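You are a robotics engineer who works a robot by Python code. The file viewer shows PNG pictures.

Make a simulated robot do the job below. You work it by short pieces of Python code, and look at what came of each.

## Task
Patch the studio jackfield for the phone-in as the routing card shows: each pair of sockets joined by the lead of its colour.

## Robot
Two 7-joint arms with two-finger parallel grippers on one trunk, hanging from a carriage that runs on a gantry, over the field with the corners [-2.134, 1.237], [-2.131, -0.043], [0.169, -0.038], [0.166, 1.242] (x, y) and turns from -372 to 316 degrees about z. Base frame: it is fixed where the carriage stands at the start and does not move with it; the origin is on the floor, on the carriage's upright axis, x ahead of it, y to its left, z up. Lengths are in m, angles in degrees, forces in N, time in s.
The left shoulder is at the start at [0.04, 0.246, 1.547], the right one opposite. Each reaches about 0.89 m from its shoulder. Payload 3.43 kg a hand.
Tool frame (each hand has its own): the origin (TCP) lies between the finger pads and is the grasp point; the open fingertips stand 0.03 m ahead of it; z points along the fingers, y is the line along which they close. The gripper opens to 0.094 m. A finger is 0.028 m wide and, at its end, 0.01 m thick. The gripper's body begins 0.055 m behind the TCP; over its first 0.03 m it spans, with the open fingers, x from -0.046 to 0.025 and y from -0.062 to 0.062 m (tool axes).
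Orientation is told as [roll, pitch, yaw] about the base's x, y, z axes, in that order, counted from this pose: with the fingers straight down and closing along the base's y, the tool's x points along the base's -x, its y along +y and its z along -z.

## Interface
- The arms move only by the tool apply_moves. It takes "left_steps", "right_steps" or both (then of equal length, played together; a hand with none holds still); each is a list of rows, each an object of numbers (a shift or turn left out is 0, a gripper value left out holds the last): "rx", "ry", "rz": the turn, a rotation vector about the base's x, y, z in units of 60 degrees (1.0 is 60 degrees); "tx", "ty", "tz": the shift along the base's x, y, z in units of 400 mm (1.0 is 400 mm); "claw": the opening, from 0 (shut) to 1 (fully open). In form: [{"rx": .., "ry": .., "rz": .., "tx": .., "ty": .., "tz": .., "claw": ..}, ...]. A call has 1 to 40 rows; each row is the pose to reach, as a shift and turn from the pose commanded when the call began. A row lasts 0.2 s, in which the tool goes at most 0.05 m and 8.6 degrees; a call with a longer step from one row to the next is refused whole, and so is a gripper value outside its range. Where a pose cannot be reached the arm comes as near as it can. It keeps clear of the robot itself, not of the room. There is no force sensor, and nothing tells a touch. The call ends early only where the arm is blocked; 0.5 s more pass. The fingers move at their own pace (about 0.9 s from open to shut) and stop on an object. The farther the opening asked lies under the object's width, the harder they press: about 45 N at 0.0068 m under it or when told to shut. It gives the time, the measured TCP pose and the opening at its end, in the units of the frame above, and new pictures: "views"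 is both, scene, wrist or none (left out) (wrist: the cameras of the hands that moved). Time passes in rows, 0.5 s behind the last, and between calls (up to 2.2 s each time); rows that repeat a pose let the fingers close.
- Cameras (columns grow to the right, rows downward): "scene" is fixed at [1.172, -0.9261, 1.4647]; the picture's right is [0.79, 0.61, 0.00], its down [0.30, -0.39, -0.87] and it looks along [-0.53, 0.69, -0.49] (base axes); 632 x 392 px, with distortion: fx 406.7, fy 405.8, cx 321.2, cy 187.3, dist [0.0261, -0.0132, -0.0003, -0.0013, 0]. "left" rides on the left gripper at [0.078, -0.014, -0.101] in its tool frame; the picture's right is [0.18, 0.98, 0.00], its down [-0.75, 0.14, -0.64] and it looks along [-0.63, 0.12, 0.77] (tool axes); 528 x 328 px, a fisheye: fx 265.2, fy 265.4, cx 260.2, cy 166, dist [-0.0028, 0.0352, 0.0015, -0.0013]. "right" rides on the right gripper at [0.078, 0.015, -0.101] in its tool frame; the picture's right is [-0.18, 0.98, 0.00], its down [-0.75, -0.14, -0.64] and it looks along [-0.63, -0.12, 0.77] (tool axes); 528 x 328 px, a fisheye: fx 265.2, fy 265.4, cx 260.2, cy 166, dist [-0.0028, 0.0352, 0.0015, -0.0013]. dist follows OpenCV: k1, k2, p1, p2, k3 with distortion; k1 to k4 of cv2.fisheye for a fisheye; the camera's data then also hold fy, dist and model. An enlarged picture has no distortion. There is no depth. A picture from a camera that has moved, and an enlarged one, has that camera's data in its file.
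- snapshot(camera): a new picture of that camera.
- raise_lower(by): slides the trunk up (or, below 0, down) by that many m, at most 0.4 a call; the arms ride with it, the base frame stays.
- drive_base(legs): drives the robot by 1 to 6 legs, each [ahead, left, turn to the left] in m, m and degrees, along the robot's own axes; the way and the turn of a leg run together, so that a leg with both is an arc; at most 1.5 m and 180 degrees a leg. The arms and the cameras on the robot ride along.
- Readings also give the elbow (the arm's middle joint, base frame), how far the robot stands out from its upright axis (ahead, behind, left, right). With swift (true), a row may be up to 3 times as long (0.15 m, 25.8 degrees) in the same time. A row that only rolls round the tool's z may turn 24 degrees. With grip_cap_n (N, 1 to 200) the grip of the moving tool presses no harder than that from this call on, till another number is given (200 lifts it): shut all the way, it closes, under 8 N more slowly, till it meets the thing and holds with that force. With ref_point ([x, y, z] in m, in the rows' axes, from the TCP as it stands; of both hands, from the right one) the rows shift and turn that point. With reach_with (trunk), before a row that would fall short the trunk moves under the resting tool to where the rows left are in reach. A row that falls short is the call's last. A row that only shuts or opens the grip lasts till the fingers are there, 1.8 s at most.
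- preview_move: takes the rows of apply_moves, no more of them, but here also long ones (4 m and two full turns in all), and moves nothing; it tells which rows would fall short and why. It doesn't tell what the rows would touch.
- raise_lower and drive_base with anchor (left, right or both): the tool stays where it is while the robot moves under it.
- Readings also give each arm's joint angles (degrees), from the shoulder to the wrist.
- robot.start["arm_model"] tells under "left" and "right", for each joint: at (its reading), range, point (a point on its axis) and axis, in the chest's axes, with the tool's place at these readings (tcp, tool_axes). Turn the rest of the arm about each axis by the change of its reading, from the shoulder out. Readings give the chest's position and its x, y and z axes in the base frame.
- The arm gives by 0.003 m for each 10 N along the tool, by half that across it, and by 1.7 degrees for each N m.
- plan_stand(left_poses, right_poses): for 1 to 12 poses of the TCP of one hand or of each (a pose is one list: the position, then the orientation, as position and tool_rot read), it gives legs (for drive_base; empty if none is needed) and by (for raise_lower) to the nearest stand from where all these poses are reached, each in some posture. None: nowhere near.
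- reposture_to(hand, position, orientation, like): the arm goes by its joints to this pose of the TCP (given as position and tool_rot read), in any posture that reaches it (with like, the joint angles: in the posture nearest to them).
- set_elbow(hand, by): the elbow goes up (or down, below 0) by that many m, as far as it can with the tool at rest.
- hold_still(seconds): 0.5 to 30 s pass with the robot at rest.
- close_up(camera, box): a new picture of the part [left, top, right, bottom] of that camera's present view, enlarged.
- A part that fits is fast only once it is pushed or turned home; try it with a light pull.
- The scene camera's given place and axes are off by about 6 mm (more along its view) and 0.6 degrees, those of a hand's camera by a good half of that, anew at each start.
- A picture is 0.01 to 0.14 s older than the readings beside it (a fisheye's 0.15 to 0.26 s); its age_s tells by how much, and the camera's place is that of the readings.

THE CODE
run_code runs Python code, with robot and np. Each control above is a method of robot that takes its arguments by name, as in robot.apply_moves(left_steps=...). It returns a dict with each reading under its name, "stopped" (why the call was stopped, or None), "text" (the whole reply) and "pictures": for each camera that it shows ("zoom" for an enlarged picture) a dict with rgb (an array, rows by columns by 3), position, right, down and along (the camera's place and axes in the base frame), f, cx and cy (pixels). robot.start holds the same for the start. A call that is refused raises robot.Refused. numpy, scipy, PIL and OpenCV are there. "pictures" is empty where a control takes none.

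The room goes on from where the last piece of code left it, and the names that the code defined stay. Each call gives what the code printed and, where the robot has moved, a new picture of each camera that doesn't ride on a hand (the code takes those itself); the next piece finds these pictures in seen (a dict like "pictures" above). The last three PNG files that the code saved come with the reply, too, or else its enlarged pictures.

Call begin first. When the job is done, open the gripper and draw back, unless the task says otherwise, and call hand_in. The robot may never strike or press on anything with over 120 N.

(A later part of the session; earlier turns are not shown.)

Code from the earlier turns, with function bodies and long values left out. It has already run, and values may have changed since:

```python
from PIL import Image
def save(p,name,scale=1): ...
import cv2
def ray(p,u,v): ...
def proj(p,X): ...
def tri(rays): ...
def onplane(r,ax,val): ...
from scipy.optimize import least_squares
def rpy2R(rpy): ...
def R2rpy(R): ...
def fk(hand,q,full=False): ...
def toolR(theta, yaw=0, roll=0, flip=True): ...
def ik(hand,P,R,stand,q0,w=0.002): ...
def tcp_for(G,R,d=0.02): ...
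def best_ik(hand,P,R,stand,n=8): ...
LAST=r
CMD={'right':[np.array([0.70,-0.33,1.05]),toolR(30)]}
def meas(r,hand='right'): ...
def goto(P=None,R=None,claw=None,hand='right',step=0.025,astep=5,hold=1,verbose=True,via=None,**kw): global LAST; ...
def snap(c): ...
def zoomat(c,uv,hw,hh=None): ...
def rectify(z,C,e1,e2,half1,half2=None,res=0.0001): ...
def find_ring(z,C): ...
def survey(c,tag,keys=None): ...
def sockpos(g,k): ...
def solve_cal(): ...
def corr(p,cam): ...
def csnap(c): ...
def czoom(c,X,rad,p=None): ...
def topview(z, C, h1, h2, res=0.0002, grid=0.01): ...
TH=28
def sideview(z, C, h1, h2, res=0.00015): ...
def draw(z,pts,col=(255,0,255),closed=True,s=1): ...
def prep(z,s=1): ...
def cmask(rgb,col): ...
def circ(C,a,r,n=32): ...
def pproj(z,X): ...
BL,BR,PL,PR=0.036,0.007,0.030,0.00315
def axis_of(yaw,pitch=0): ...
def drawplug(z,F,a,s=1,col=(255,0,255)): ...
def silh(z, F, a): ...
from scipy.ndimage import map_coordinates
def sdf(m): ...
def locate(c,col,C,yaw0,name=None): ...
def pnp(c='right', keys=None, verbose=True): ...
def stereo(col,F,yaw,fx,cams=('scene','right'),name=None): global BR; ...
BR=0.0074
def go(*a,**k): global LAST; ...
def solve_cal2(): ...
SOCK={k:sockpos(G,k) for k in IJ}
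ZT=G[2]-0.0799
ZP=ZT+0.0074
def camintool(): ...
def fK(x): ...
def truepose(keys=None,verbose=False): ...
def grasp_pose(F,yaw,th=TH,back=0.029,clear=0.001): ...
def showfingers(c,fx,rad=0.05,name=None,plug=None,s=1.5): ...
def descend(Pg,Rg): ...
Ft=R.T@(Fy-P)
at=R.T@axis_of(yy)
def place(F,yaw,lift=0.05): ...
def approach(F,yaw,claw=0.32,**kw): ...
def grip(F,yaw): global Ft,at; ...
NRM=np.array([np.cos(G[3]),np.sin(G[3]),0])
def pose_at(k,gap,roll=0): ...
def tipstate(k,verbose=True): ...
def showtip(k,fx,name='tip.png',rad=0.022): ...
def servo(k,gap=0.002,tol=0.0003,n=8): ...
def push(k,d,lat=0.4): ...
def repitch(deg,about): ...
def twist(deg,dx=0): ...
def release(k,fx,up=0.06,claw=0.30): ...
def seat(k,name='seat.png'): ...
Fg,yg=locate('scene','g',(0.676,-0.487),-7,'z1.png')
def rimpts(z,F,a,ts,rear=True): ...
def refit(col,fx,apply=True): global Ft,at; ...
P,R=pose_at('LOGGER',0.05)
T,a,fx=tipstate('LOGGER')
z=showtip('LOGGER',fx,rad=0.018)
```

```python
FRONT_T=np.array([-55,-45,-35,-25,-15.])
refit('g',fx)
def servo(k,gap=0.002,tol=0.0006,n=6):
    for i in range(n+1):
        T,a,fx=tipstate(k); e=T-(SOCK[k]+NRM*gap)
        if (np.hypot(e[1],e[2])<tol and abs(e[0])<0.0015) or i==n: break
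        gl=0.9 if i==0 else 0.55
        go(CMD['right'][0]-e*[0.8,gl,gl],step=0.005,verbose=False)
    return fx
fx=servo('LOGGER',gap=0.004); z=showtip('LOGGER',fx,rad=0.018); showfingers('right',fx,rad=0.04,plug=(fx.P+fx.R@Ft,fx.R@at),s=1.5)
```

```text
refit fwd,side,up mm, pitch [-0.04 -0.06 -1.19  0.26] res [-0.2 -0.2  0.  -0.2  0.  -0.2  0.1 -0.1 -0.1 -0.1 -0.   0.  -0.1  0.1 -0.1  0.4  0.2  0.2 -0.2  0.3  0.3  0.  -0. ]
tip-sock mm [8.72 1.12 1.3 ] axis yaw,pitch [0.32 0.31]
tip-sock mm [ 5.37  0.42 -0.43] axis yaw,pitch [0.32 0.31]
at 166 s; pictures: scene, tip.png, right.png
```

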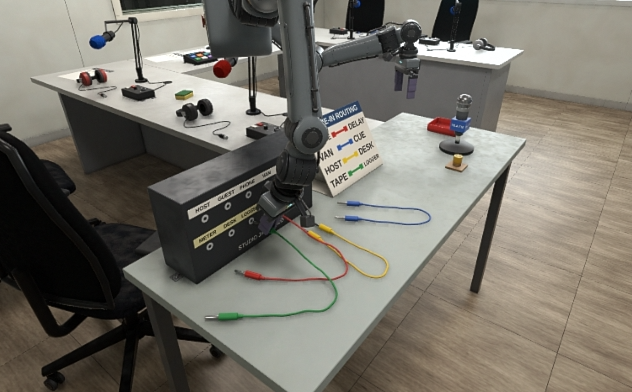

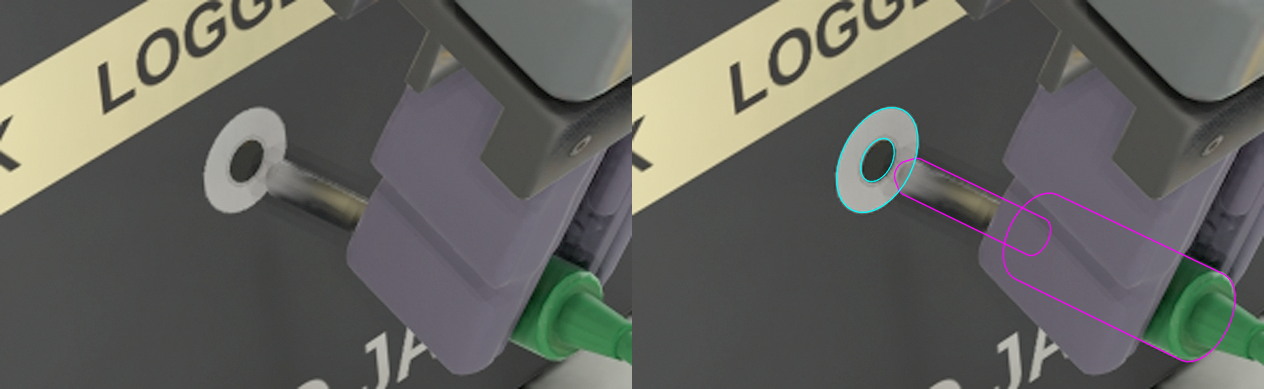

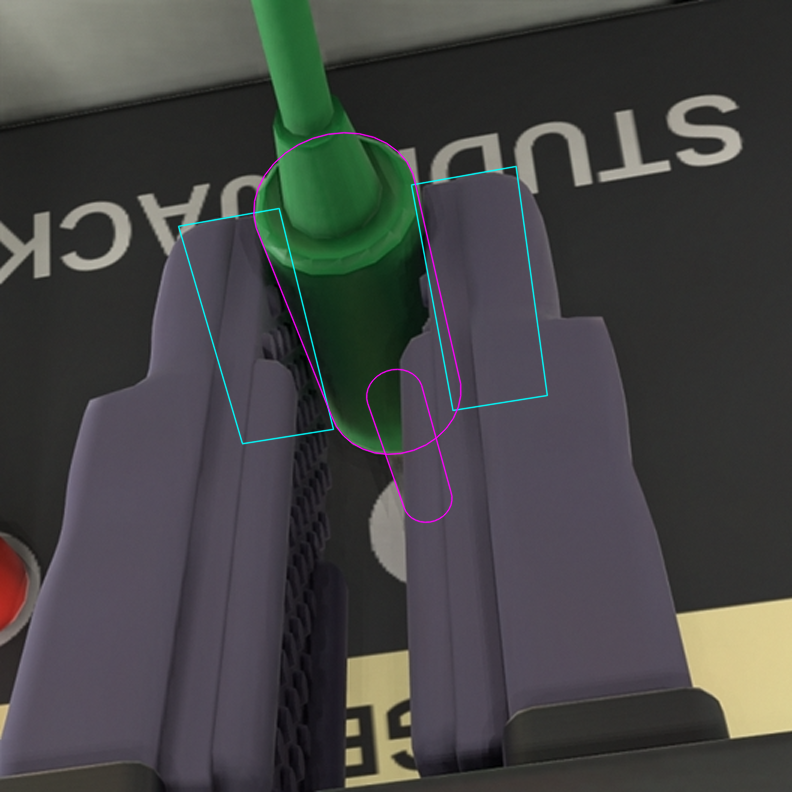

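```python
def insert(k,maxlag=0.0125):
    T,a,fx=tipstate(k,False); e=T-SOCK[k]
    go(CMD['right'][0]+np.array([-e[0]-0.005,-0.5*e[1],-0.5*e[2]]),step=0.002,verbose=False)
    T,a,fx=tipstate(k); lag=fx.P-CMD['right'][0]; e=T-SOCK[k]; print('   lag',(lag*1000).round(1))
    if e[0]>-0.0028: print('NOT ENTERED'); return fx,False
    comp=0
    for i in range(16):
        d=0.007 if e[0]>-0.013 else 0.004 if e[0]>-0.026 else 0.0025
        d=min(d,maxlag+0.001-lag[0]) if e[0]<-0.013 else d
        pit=np.degrees(np.arcsin((fx.R@at)[2])); dp=float(np.clip(-pit*0.8,-0.5,0.5)) if abs(pit)>0.25 and abs(comp)<1.5 else 0
        comp+=dp; P,R=repitch(dp,Ft+at*0.02)
        lat=0.4 if e[0]>-0.008 else 0
        go(P+np.array([-d,-lat*e[1],-lat*e[2]]),R,step=0.002,verbose=False)
        e0=e; T,a,fx=tipstate(k,False); lag=fx.P-CMD['right'][0]; e=T-SOCK[k]
        print('depth %.2f  yz %s lag %s pitch %.2f'%(-e[0]*1000,(e[1:]*1000).round(2),(lag*1000).round(1),np.degrees(np.arcsin(a[2]))))
        if e[0]<-0.0292 and e0[0]-e[0]<0.0004 and lag[0]>0.009: print('HOME'); break
        if lag[0]>maxlag: print('LOAD CAP'); return fx,False
    P,R=repitch(-comp,Ft+at*0.02); globals()['UNCOMP']=(P,R)
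    return fx,True
def release(k,fx,up=0.06,claw=0.30,out=0.03):
    lag=fx.P-CMD['right'][0]; P,R=UNCOMP
    go(P+np.array([max(0,lag[0]-0.002),0,0]),R,step=0.003,verbose=False)
    T,a,fx=tipstate(k)
    go(claw=claw,hold=1,verbose=False)
    P,R=CMD['right']; go(P-R[:,2]*0.03,step=0.012,verbose=False)
    go(CMD['right'][0]+[out,0,up],step=0.02)
fx,ok=insert('LOGGER')
z=showtip('LOGGER',fx,rad=0.018); showfingers('right',fx,rad=0.04,plug=(fx.P+fx.R@Ft,fx.R@at),s=1.5)
```

```text
tip-sock mm [-5.2  -0.24  0.04] axis yaw,pitch [0.25 0.32]
   lag [0.9 1.  1.9]
depth 10.99  yz [-0.07 -0.02] lag [2.2 1.  1.8] pitch 0.09
depth 17.41  yz [-0.04  0.04] lag [2.5 1.3 2.4] pitch -0.35
depth 18.59  yz [-0.05  0.03] lag [5.2 1.1 2.7] pitch -0.46
depth 19.76  yz [-0.08  0.02] lag [7.9 1.3 2.8] pitch -0.25
depth 24.70  yz [-0.09 -0.01] lag [7.  1.1 2.6] pitch -0.11
depth 28.84  yz [-0.09 -0.06] lag [6.9 1.1 2.6] pitch -0.17
depth 30.17  yz [-0.08 -0.11] lag [8.  1.1 2.6] pitch -0.21
depth 30.17  yz [-0.1  -0.19] lag [10.4  1.1  2.8] pitch -0.47
HOME
at 179 s; pictures: scene, tip.png, right.png
```

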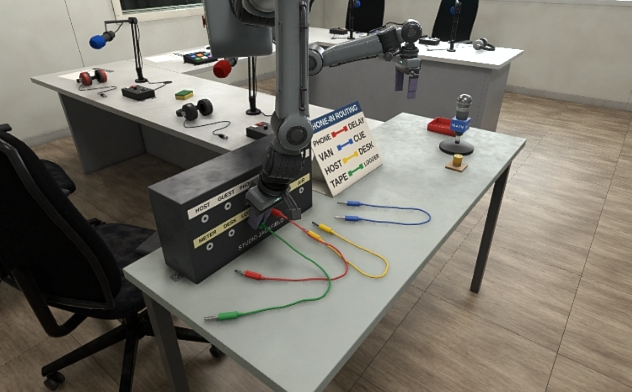

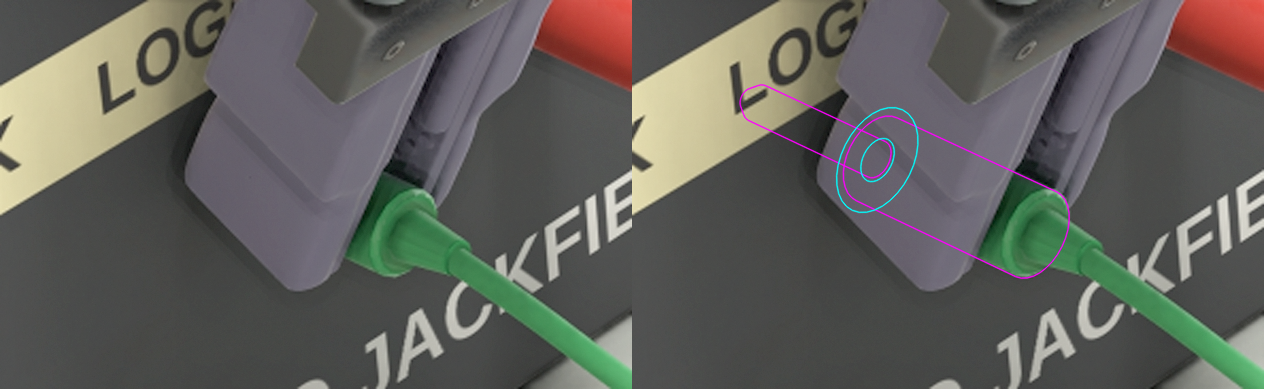

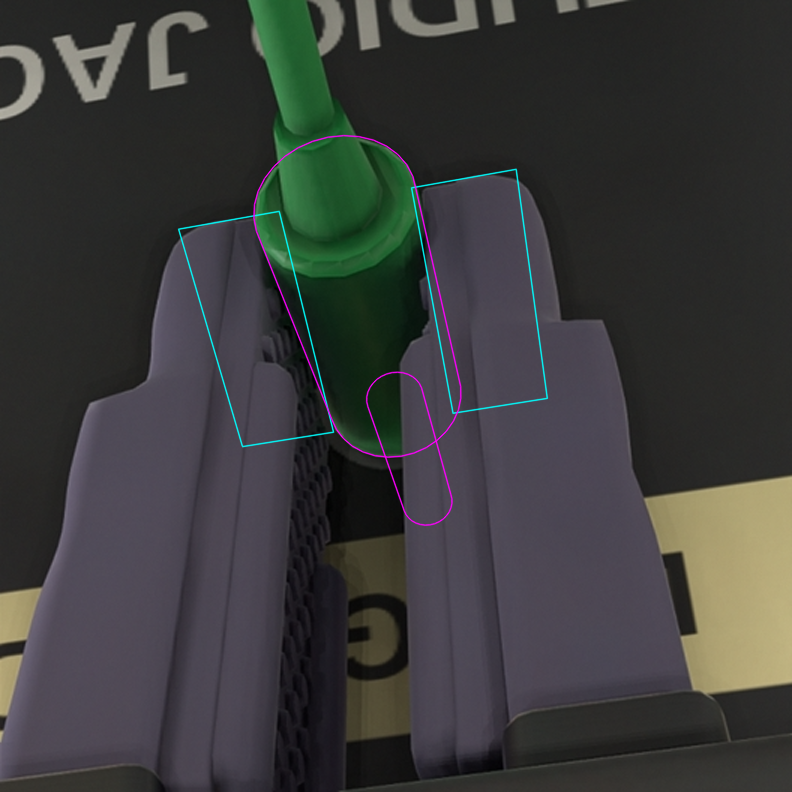

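```python
release('LOGGER',fx); seat('LOGGER')
go([0.70,-0.38,1.10],toolR(0))
save(zoomat('scene',(300,270),130,110),'z2.png',1.6)
save(snap('right'),'right.png',2)
```

```text
tip-sock mm [-30.22  -0.03  -0.04] axis yaw,pitch [0.1  0.22]
t 184.3 pos [ 0.5964 -0.3676  1.0117] err mm [-0.2  1.3 -0.8] rot err [ 0.   -0.08  0.02] w 0.0283 q [ -7 124 -81 116 -17  31 -38] chest z 1.368
t 186.6 pos [ 0.6998 -0.3782  1.1017] err mm [-0.2  1.8  1.7] rot err [ 0.  -0.1  0.1] w 0.0283 q [  4 142 -88 120  -5  22 -38] chest z 1.368
at 187 s; pictures: scene, seat.png, z2.png, right.png
```

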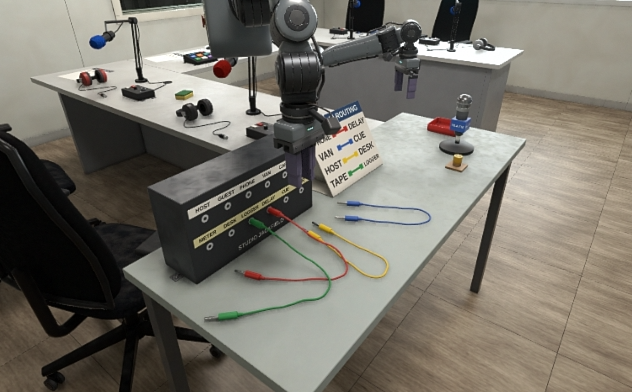

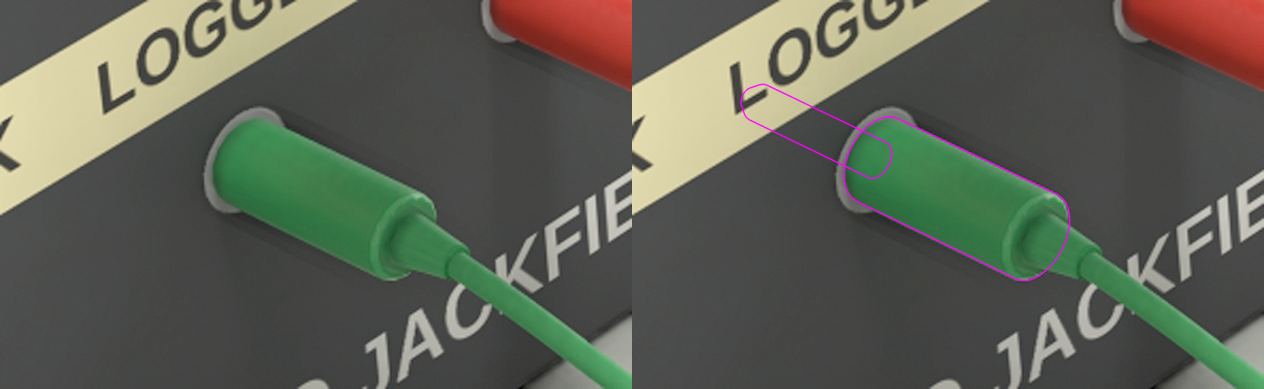

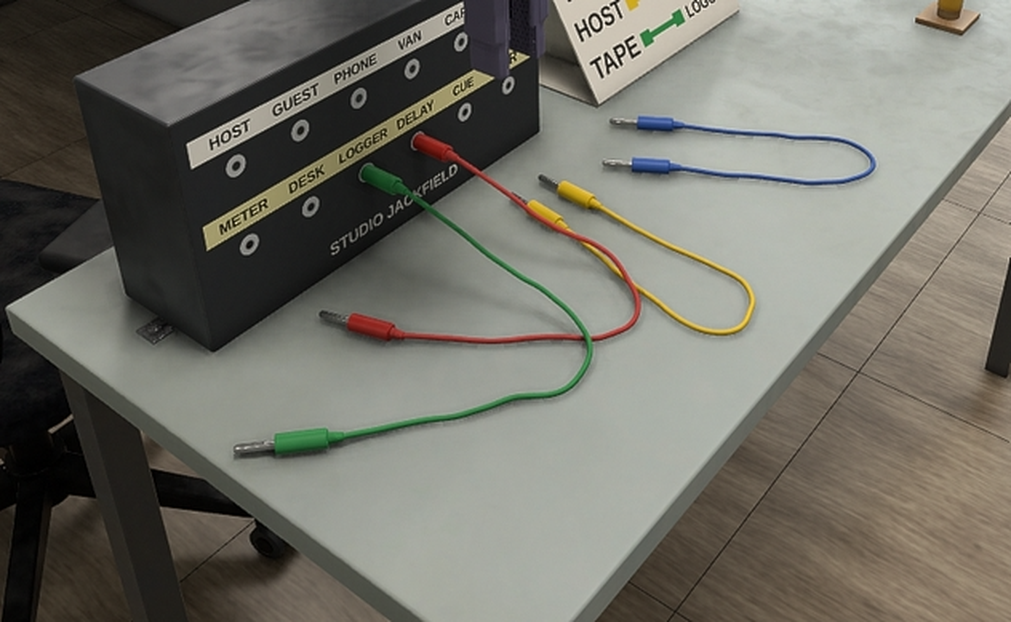

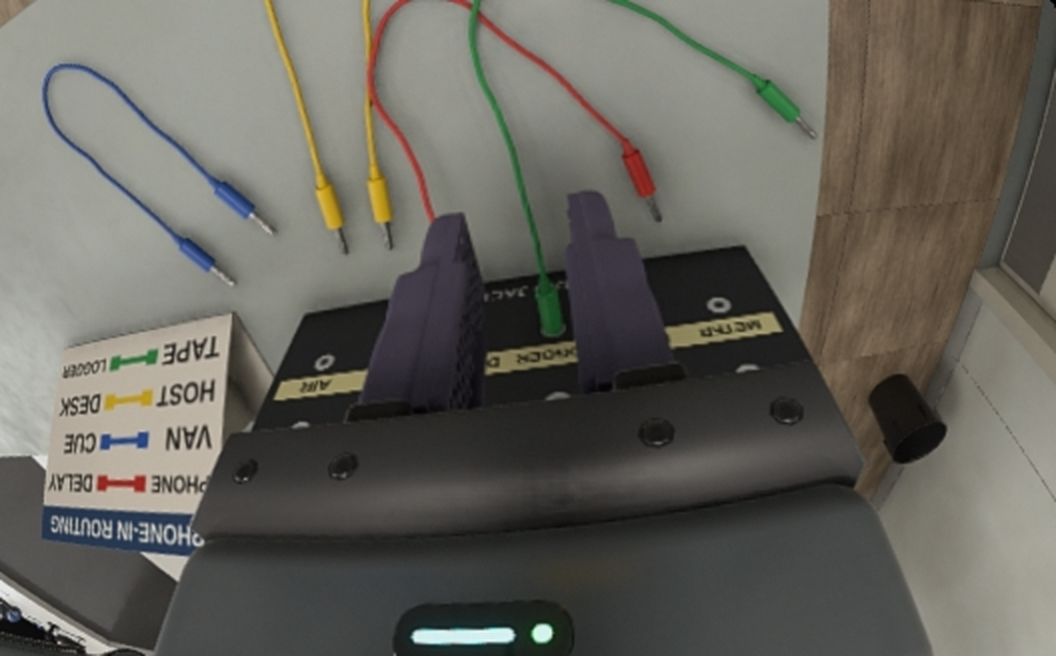

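```python
def stand(): 
    c=LAST['chest position']; ax=LAST['chest axes'][0]; return (c[0],c[1],np.degrees(np.arctan2(ax[1],ax[0])),c[2])
def chk(P,R):
    q,e,m,pts=ik('right',P,R,stand(),LAST['right_joint angles']); print('ik err %.4f margin %.0f'%(e,m),q.round(0),'elbow',pts[3].round(2),'wrist',pts[5].round(2))
C=onplane(ray(csnap('scene'),229,315),2,ZP); print(C)
Fg,yg=locate('scene','g',C,40,'z1.png')
chk(*grasp_pose(Fg,yg))
Fs=np.array([0.81,-0.54,ZP])+axis_of(65)*BL/2
chk(*grasp_pose(Fs,65))
for uv in ((318,391),(123,270),(270,385),(380,320)): print(onplane(ray(csnap('scene'),*uv),2,ZT))
```

```text
[ 0.655  -0.5641  0.8291]
scene g centre [ 655.  -567.1] yaw 46.6 front [ 0.6427 -0.5802  0.8291] res 0.25
ik err 0.0000 margin 54 [-12.  91. -84.  71. -24.  21. -92.] elbow [ 0.65 -0.35  1.34] wrist [ 0.73 -0.49  1.02]
ik err 0.0000 margin 31 [  14.   75.  -82.   33.  -53.   20. -135.] elbow [ 0.65 -0.31  1.26] wrist [ 0.85 -0.45  1.02]
[ 0.8987 -0.5819  0.8217]
[ 0.3429 -0.6164  0.8217]
[ 0.8262 -0.6231  0.8217]
[ 0.9034 -0.3834  0.8217]
at 187 s; pictures: z1.png
```

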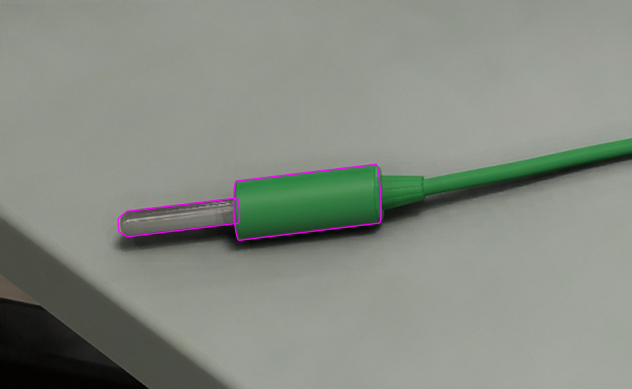

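```python
go([0.70,-0.52,0.99],toolR(TH,yaw=30))
def approach(F,yaw,claw=0.32,**kw):
    Pg,Rg=grasp_pose(F,yaw,**kw)
    go(Pg-axis_of(yaw)*0.008+[0,0,0.05],Rg,claw=claw)
    fx=descend(Pg,Rg)
    showfingers('scene',fx,plug=(F,axis_of(yaw)),s=1.2); showfingers('right',fx,rad=0.04,plug=(F,axis_of(yaw)),s=1.2)
    return fx
fx=approach(Fg,yg,clear=0.0015)
```

```text
t 189.3 pos [ 0.6993 -0.5192  0.9907] err mm [-0.7  0.8  0.7] rot err [0.1  0.17 0.01] w 0.0283 q [-24 112 -77  84 -17  38 -73] chest z 1.3681
t 191.2 pos [ 0.6684 -0.5477  0.9063] err mm [-1.5  3.7  0.5] rot err [-0.09  0.2   0.24] w 0.0304 q [-30 101 -72  81 -18  22 -87] chest z 1.3681
true-goal [-0.2  2.3  7.7] true-cmd [-0.2  2.3  1.7]
true-goal [ 0.7  1.  -0.2] true-cmd [0.5 2.6 1.5]
at 194 s; pictures: scene, scene.png, right.png
```

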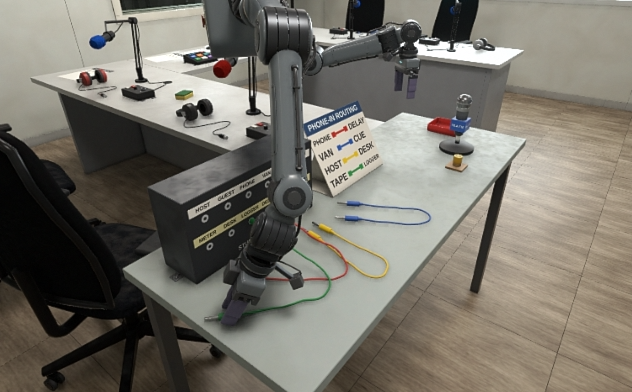

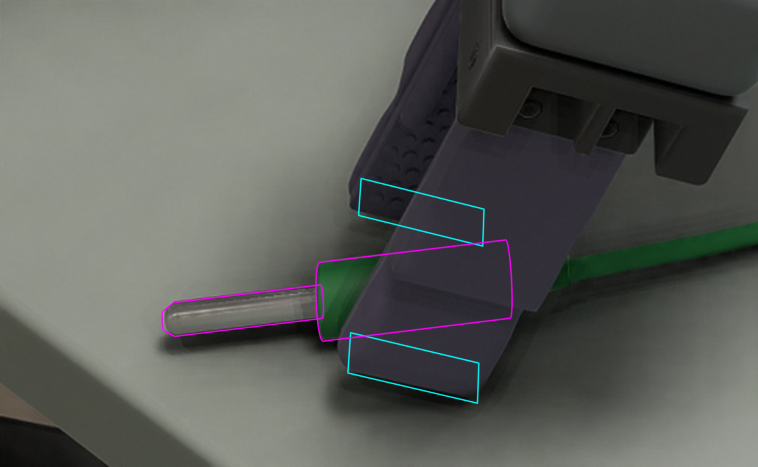

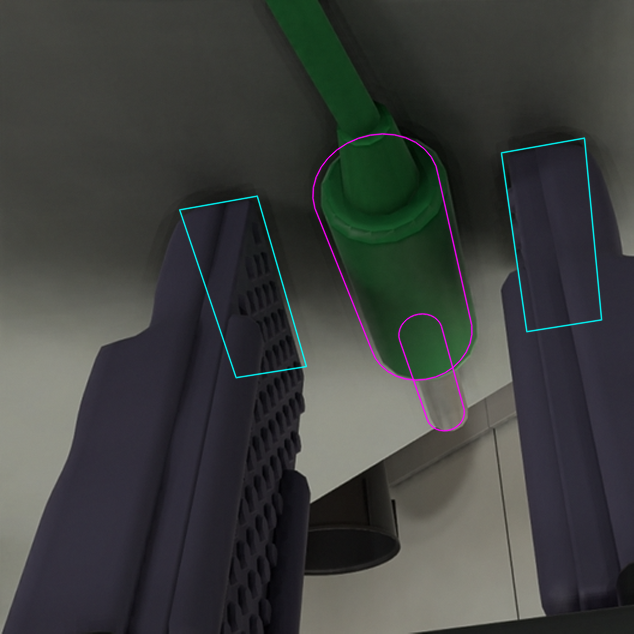

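```python
grip(Fg,yg)
go(CMD['right'][0]+[0,0,0.02],step=0.015)
Fs=np.array([0.80,-0.535,ZP])+axis_of(68)*BL/2
Pg,Rg=grasp_pose(Fs,68,clear=0.002)
go(Pg+[0,0,0.02],Rg,step=0.015)
save(zoomat('scene',(300,290),130,100),'z2.png',1.6); save(snap('right'),'right.png',2)
```

```text
t 195.6 pos [ 0.6644 -0.5582  0.8538] err mm [-0.2  0.6 -0.3] rot err [-0.09  0.2   0.14] w 0.013 q [-29  90 -67  70 -24  21 -92] chest z 1.368
in hand [-0.0163  0.0002  0.0389] [-0.881  -0.0005  0.4733]
t 197.0 pos [ 0.664  -0.5575  0.8741] err mm [-0.6  1.3 -0. ] rot err [-0.09  0.2   0.14] w 0.013 q [-30  94 -69  74 -20  22 -90] chest z 1.368
t 199.9 pos [ 0.8068 -0.5237  0.8768] err mm [ 1.7 -1.3  0.5] rot err [ 0.  0. -0.] w 0.013 q [ -12   83  -52   49  -53   12 -135] chest z 1.3681
at 200 s; pictures: scene, z2.png, right.png
```

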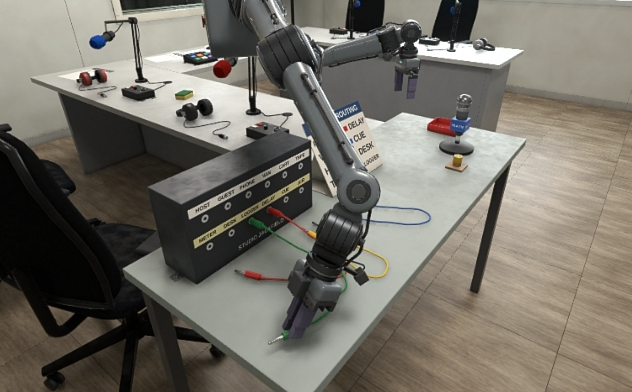

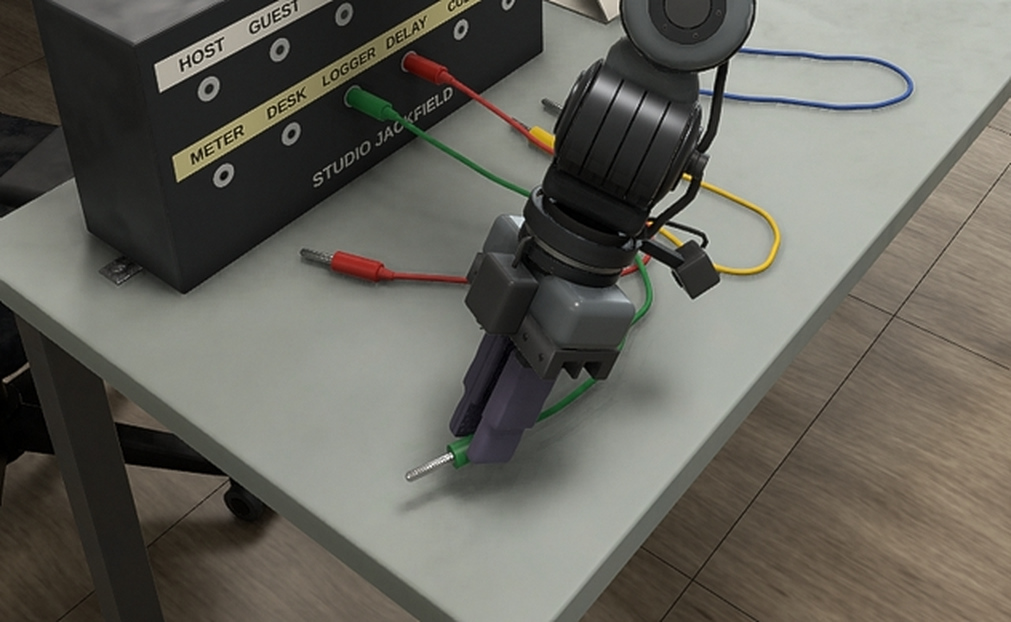

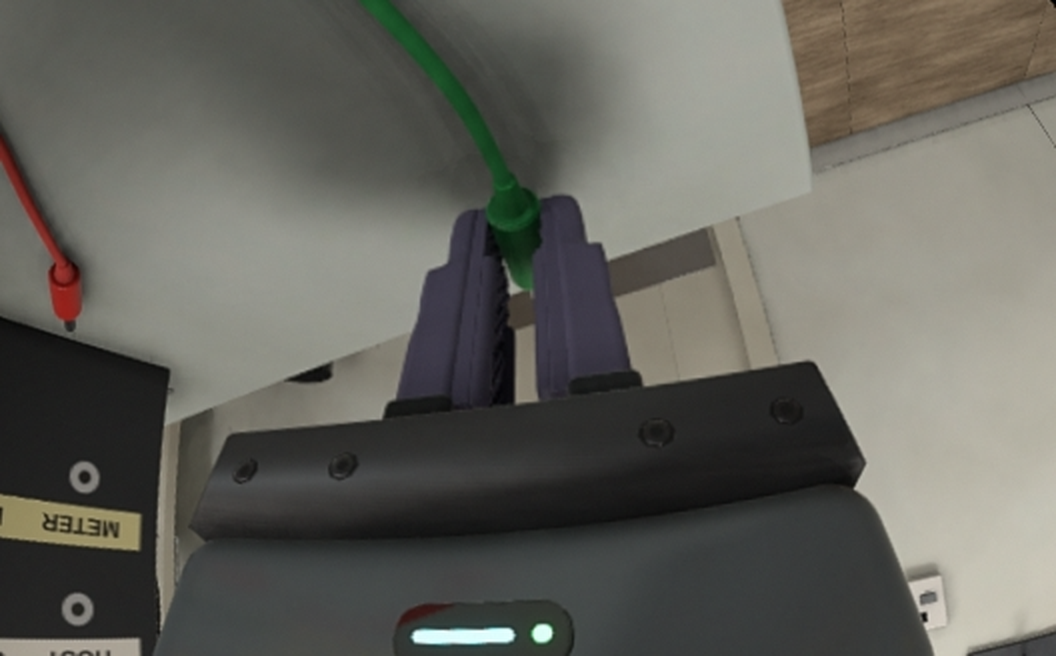

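```python
Fs=np.array([0.80,-0.54,ZP])+axis_of(80)*BL/2
Pg,Rg=grasp_pose(Fs,80,clear=0.002)
go(Pg+[0,0,0.01],Rg,step=0.015); go(Pg+[0,0,-0.0012],Rg,step=0.006)
go(claw=0.32,hold=3,verbose=False)
go(CMD['right'][0]+[0,0,0.06],step=0.015)
go([0.72,-0.45,1.02],toolR(TH,yaw=17))
save(zoomat('scene',(300,290),130,100),'z2.png',1.6)
Fr,yr=locate('scene','r',(0.607,-0.452),17,'z1.png')
```

```text
t 201.5 pos [ 0.8022 -0.5261  0.8672] err mm [-0.2  0.5  0.9] rot err [-0.17  0.21  0.11] w 0.013 q [ -18   87  -54   58  -42    8 -135] chest z 1.368
t 203.0 pos [ 0.8019 -0.5268  0.8556] err mm [-0.5 -0.2  0.5] rot err [-0.18  0.12  0.25] w 0.013 q [ -17   85  -54   56  -43    7 -138] chest z 1.368
t 207.1 pos [ 0.8043 -0.5253  0.9161] err mm [1.9 1.3 1. ] rot err [-0.21 -0.05  0.05] w 0.0299 q [ -21   98  -59   69  -35   12 -127] chest z 1.368
t 210.7 pos [ 0.7192 -0.4508  1.022 ] err mm [-0.8 -0.8  2. ] rot err [-0.25 -0.08  0.04] w 0.0299 q [ -2 114 -75  86 -44  41 -72] chest z 1.368
scene r centre [ 606.9 -452.7] yaw 16.9 front [ 0.5897 -0.4579  0.8291] res 0.17
at 211 s; pictures: scene, z2.png, z1.png
```

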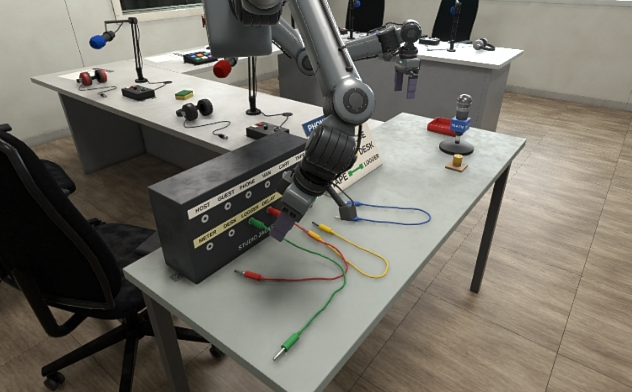

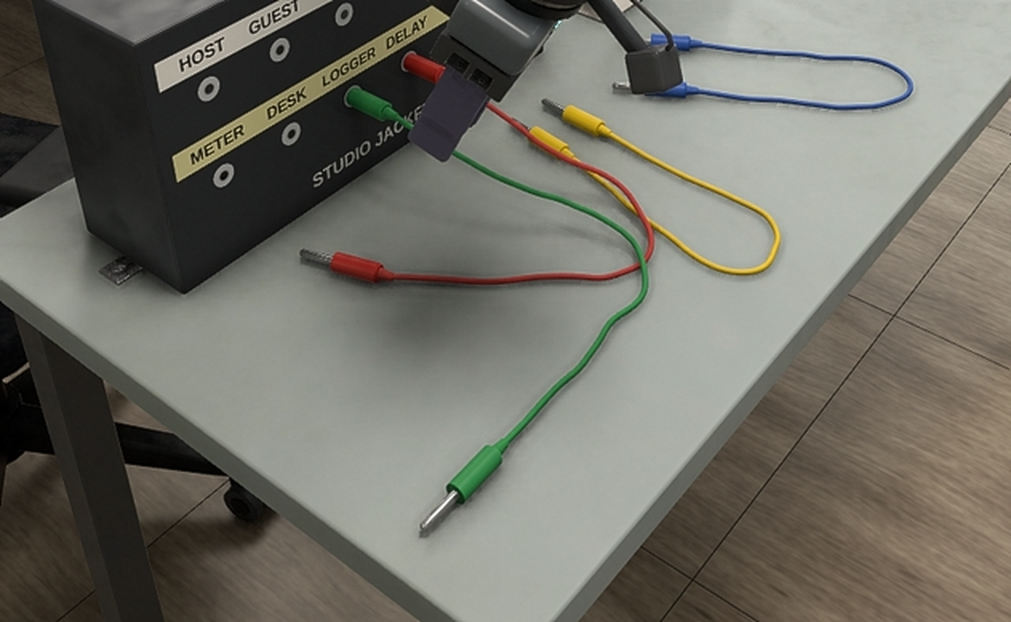

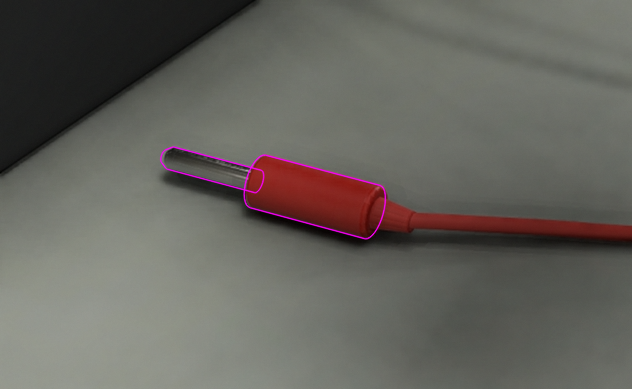

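```python
fx=approach(Fr,yr)
```

```text
t 213.1 pos [ 0.6268 -0.4461  0.9058] err mm [-0.7  0.3  0.5] rot err [-0.17 -0.05  0.07] w 0.0299 q [  2 103 -88  92 -29  26 -62] chest z 1.368
true-goal [0.6 0.4 6.9] true-cmd [0.6 0.4 0.9]
true-goal [-0.7  0.3  0.8] true-cmd [-0.3  0.5  1.8]
true-goal [-0.   0.5 -0.1] true-cmd [-0.1  0.9  1.7]
at 218 s; pictures: scene, scene.png, right.png
```

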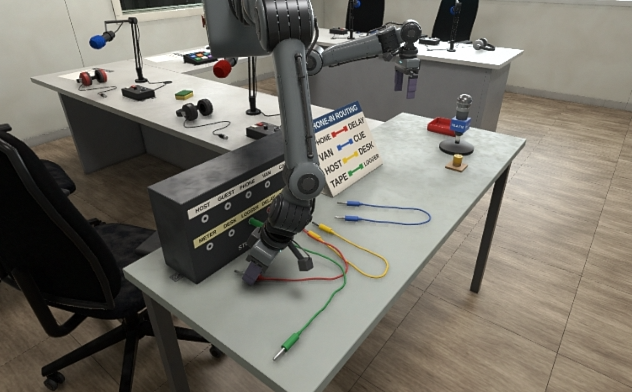

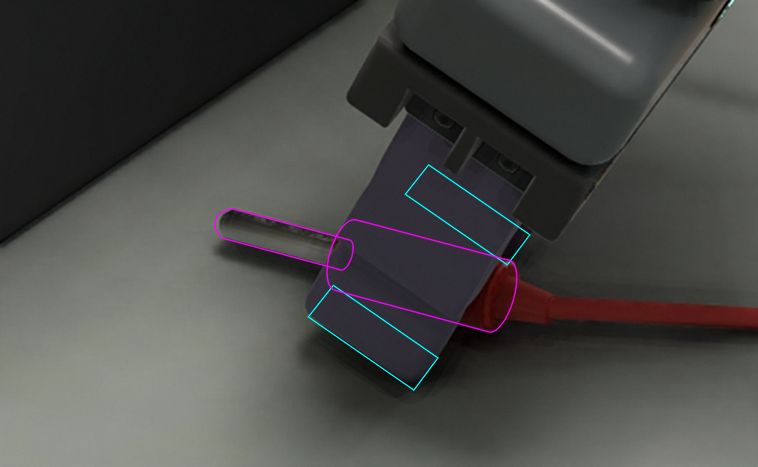

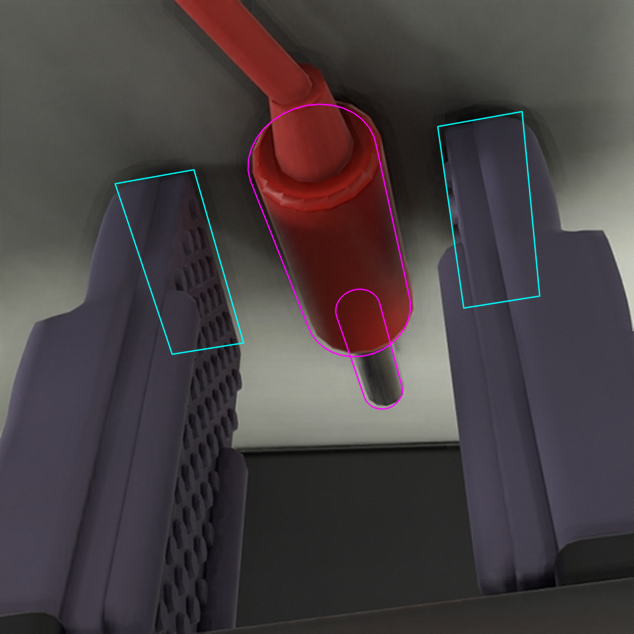

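```python
grip(Fr,yr)
P,R=pose_at('PHONE',0.02)
go(np.array([P[0]+0.004,-0.45,P[2]]),R,step=0.015)
go(*pose_at('PHONE',0.008),step=0.015)
T,a,fx=tipstate('PHONE'); refit('r',fx)
fx=servo('PHONE',gap=0.004); z=showtip('PHONE',fx,rad=0.018); showfingers('right',fx,rad=0.04,plug=(fx.P+fx.R@Ft,fx.R@at),s=1.5)
```

```text
t 219.0 pos [ 0.6196 -0.4492  0.8539] err mm [-0.4 -0.1  0.3] rot err [-0.17 -0.05  0.17] w 0.0131 q [  0  95 -88  85 -27  24 -62] chest z 1.368
in hand [-0.0157  0.0003  0.0381] [-0.8821 -0.0018  0.471 ]
t 221.9 pos [ 0.6118 -0.4494  1.0023] err mm [ 1.6  0.6 -0.2] rot err [ 0.   -0.   -0.08] w 0.0131 q [  4 119 -94 102 -22  37 -50] chest z 1.3668
t 224.0 pos [ 0.5939 -0.3674  1.003 ] err mm [-0.3  0.4  0.5] rot err [-0.    0.3   0.02] w 0.0131 q [  5 122 -86 115 -27  29 -42] chest z 1.3668
tip-sock mm [8.06 0.78 2.29] axis yaw,pitch [0.12 0.22]
refit fwd,side,up mm, pitch [-0.24 -0.13 -0.58  1.78] res [-0.3 -0.   0.1  0.1 -0.2  0.   0.1 -0.3 -0.1 -0.2 -0.2 -0.1 -0.   0.   0.2 -0.   0.3 -0.  -0.1  0.2  0.  -0.6 -0.1]
tip-sock mm [8.33 0.91 3.48] axis yaw,pitch [0.12 2.  ]
tip-sock mm [ 5.04 -0.44  0.52] axis yaw,pitch [0.09 1.98]
tip-sock mm [ 4.43  0.35 -0.5 ] axis yaw,pitch [0.1  1.98]
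tip-sock mm [ 5.01 -0.46 -0.55] axis yaw,pitch [0.1  1.96]
tip-sock mm [ 3.65 -0.25  0.35] axis yaw,pitch [0.11 2.01]
at 229 s; pictures: scene, tip.png, right.png
```

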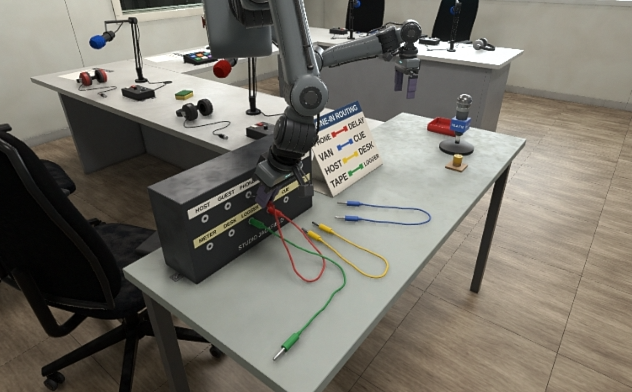

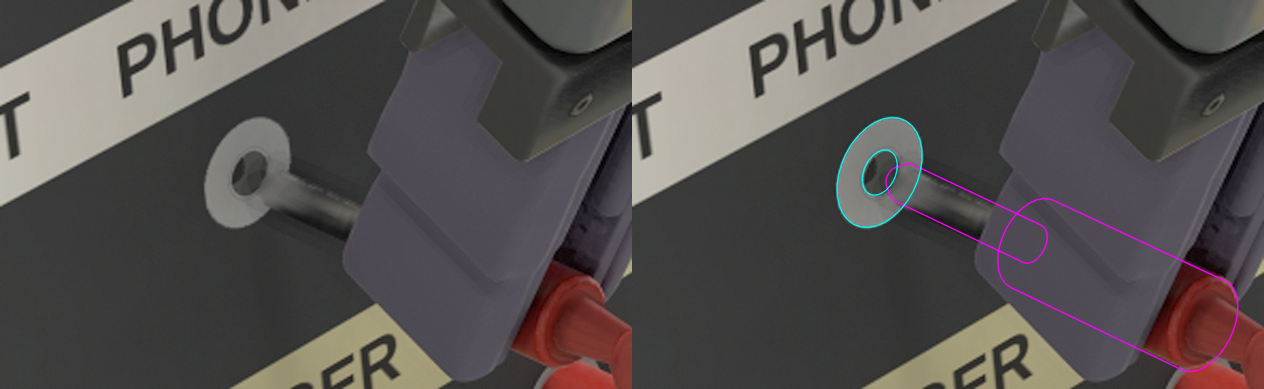

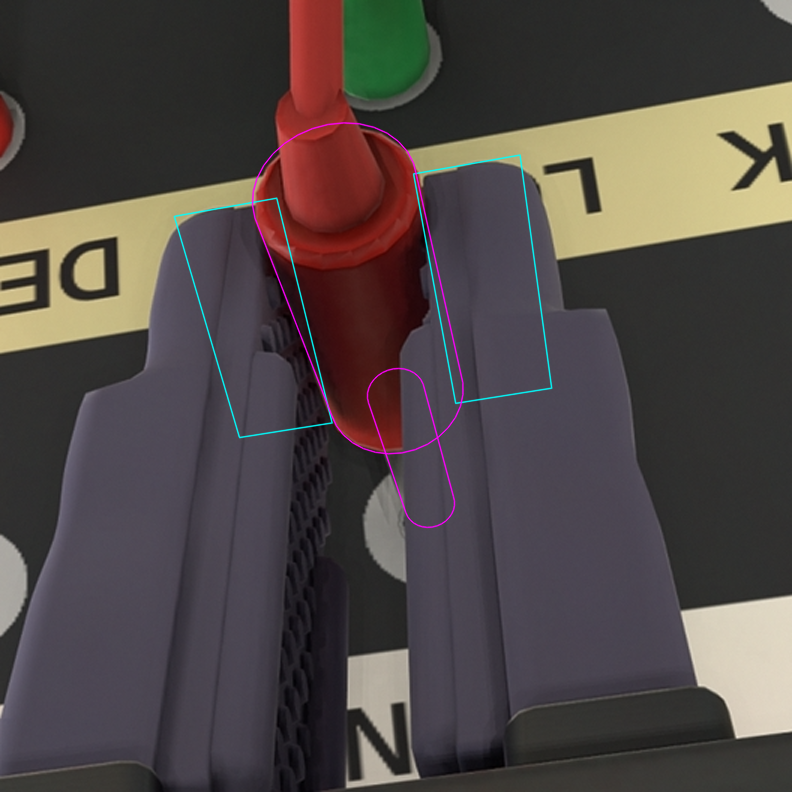

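```python
def pinview(fx,name='pin.png'):
    # unwrap the scene view along the pin: columns run from barrel front to tip, rows across the outline
    F=fx.P+fx.R@Ft; a=fx.R@at; C=F+a*0.018
    z=czoom('scene',C,0.018); v=C-z['position']; n=np.cross(a,v); n/=np.linalg.norm(n); n*=np.sign(n[2])
    im,back=rectify(z,C,-a,-n,0.020,0.009,res=0.00004)
    im=np.clip(255*(im/255.)**0.6,0,255).astype(np.uint8); H,W=im.shape[:2]
    for s in (1,-1):
        y=int(round((H-1)/2+s*PR/0.00004))
        for x in range(0,W,50): cv2.line(im,(x,y),(x+10,y),(255,0,255),1)
    x=int((W-1)/2-0.012/0.00004); cv2.line(im,(x,100),(x,130),(255,0,255),1); cv2.line(im,(x,320),(x,350),(255,0,255),1)
    Image.fromarray(im).save(name); print('across dir',n,' 25 px = 1 mm')
    g=im.astype(float).mean(2)
    for x0,x1 in ((300,400),(400,500),(500,600)):
        pr=cv2.GaussianBlur(g[:,x0:x1].mean(1)[:,None],(0,0),2)[:,0]; d=np.diff(pr)
        i1=100+np.argmax(np.abs(d[100:175])); i2=275+np.argmax(np.abs(d[275:350]))
        print('  edges mm up',[round(((H-1)/2-(i+.5))*0.04,2) for i in (i1,i2)])
go(CMD['right'][0]+[0.012,0,0],step=0.005)
T,a,fx=tipstate('PHONE'); pinview(fx)
```

```text
t 229.7 pos [ 0.6012 -0.3693  0.9999] err mm [ 0.5 -1.   0.3] rot err [-0.09  0.1   0.07] w 0.0131 q [  5 121 -85 113 -28  30 -42] chest z 1.3668
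tip-sock mm [15.88 -0.34  0.19] axis yaw,pitch [0.12 2.  ]
across dir [0.0243 0.6753 0.7371]  25 px = 1 mm
  edges mm up [np.float64(2.32), np.float64(-3.56)]
  edges mm up [np.float64(2.28), np.float64(-3.08)]
  edges mm up [np.float64(2.24), np.float64(-3.04)]
at 230 s; pictures: scene, pin.png
```

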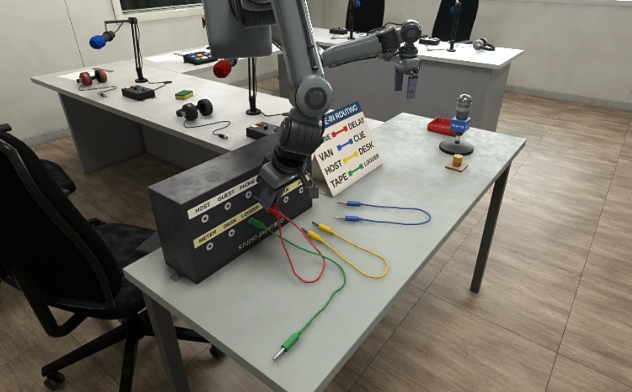

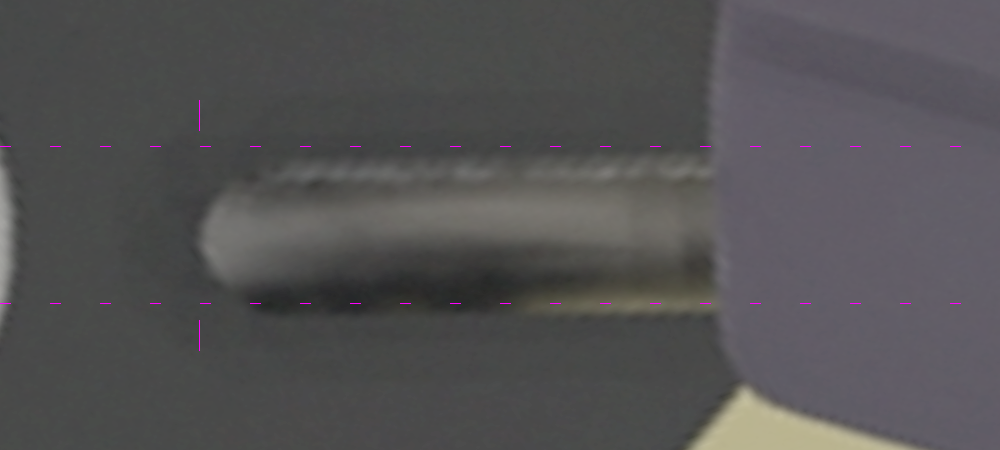

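```python
def adjust(dpitch=0,dup=0):
    global Ft,at
    up=np.cross(at,[0,1,0]); up*=-np.sign(up[2]); a2=at+up*np.radians(dpitch); a2/=np.linalg.norm(a2)
    Ft=Ft-at*0.027+a2*0.027+up*dup/1000; at=a2
adjust(-0.7)
P,R=pose_at('PHONE',0.016); go(P+[0,-0.0005,-0.0015],R,step=0.005)
T,a,fx=tipstate('PHONE'); pinview(fx)
fx=servo('PHONE',gap=0.004); z=showtip('PHONE',fx,rad=0.018)
```

```text
t 230.8 pos [ 0.6019 -0.3689  1.0027] err mm [ 0.5 -0.5  1.1] rot err [0.18 0.18 0.13] w 0.0131 q [  5 122 -86 114 -27  30 -42] chest z 1.3668
tip-sock mm [17.14 -0.49  0.14] axis yaw,pitch [0.1  0.16]
across dir [0.001  0.6608 0.7506]  25 px = 1 mm
  edges mm up [np.float64(2.72), np.float64(-3.08)]
  edges mm up [np.float64(3.2), np.float64(-3.04)]
  edges mm up [np.float64(3.2), np.float64(-3.2)]
tip-sock mm [17.13 -0.49  0.14] axis yaw,pitch [0.1  0.16]
tip-sock mm [ 6.21 -0.37 -0.39] axis yaw,pitch [0.14 0.18]
tip-sock mm [ 3.69 -0.05  0.45] axis yaw,pitch [0.11 0.17]
at 234 s; pictures: scene, pin.png, tip.png
```

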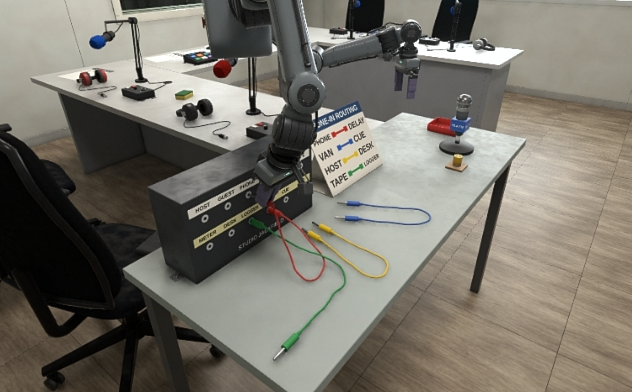

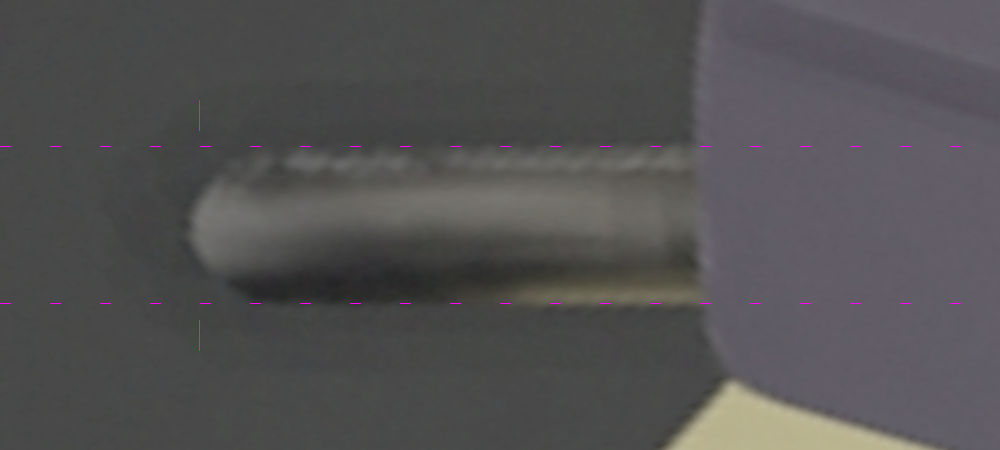

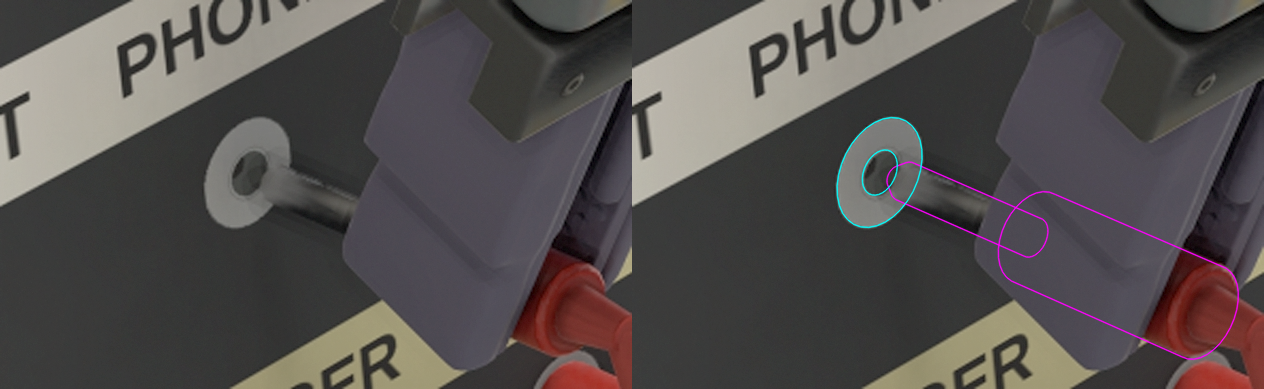

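```python
fx,ok=insert('PHONE')
if ok:
    release('PHONE',fx,up=0.04); seat('PHONE')
    go([0.70,-0.28,1.07],toolR(10))
    save(zoomat('scene',(310,270),130,110),'z2.png',1.6); save(snap('right'),'right.png',2)
else: z=showtip('PHONE',fx,rad=0.018)
```

```text
tip-sock mm [-3.69 -0.25  0.43] axis yaw,pitch [0.24 0.18]
   lag [ 1.4 -0.3  1.9]
depth 10.43  yz [-0.41  0.61] lag [ 1.5 -0.4  2.4] pitch -0.00
depth 16.20  yz [-0.4  0.5] lag [ 2.8 -0.4  2.2] pitch 0.06
depth 17.67  yz [-0.38  0.49] lag [ 5.2 -0.2  2.6] pitch -0.29
depth 18.84  yz [-0.35  0.4 ] lag [ 7.8 -0.1  3. ] pitch -0.53
depth 23.71  yz [-0.36  0.41] lag [ 6.9 -0.2  2.9] pitch -0.05
depth 27.32  yz [-0.36  0.3 ] lag [ 7.3 -0.5  2.8] pitch -0.13
depth 28.94  yz [-0.35  0.25] lag [ 8.1 -0.4  2.8] pitch -0.18
depth 29.98  yz [-0.31  0.22] lag [ 9.6 -0.3  2.9] pitch -0.27
depth 30.05  yz [-0.31  0.1 ] lag [11.8 -0.4  3.3] pitch -0.57
HOME
tip-sock mm [-30.02  -0.31   0.28] axis yaw,pitch [0.34 0.1 ]
t 253.6 pos [ 0.5962 -0.3671  1.0698] err mm [-0.1  0.5  1.8] rot err [-0.27  0.08  0.26] w 0.0283 q [  5 133 -84 120 -29  34 -44] chest z 1.3658
t 255.9 pos [ 0.6992 -0.2811  1.0706] err mm [-0.8 -1.1  0.6] rot err [-0.1  -0.    0.12] w 0.0283 q [  9 133 -69 121 -30  24 -30] chest z 1.3658
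at 256 s; pictures: scene, seat.png, z2.png, right.png
```

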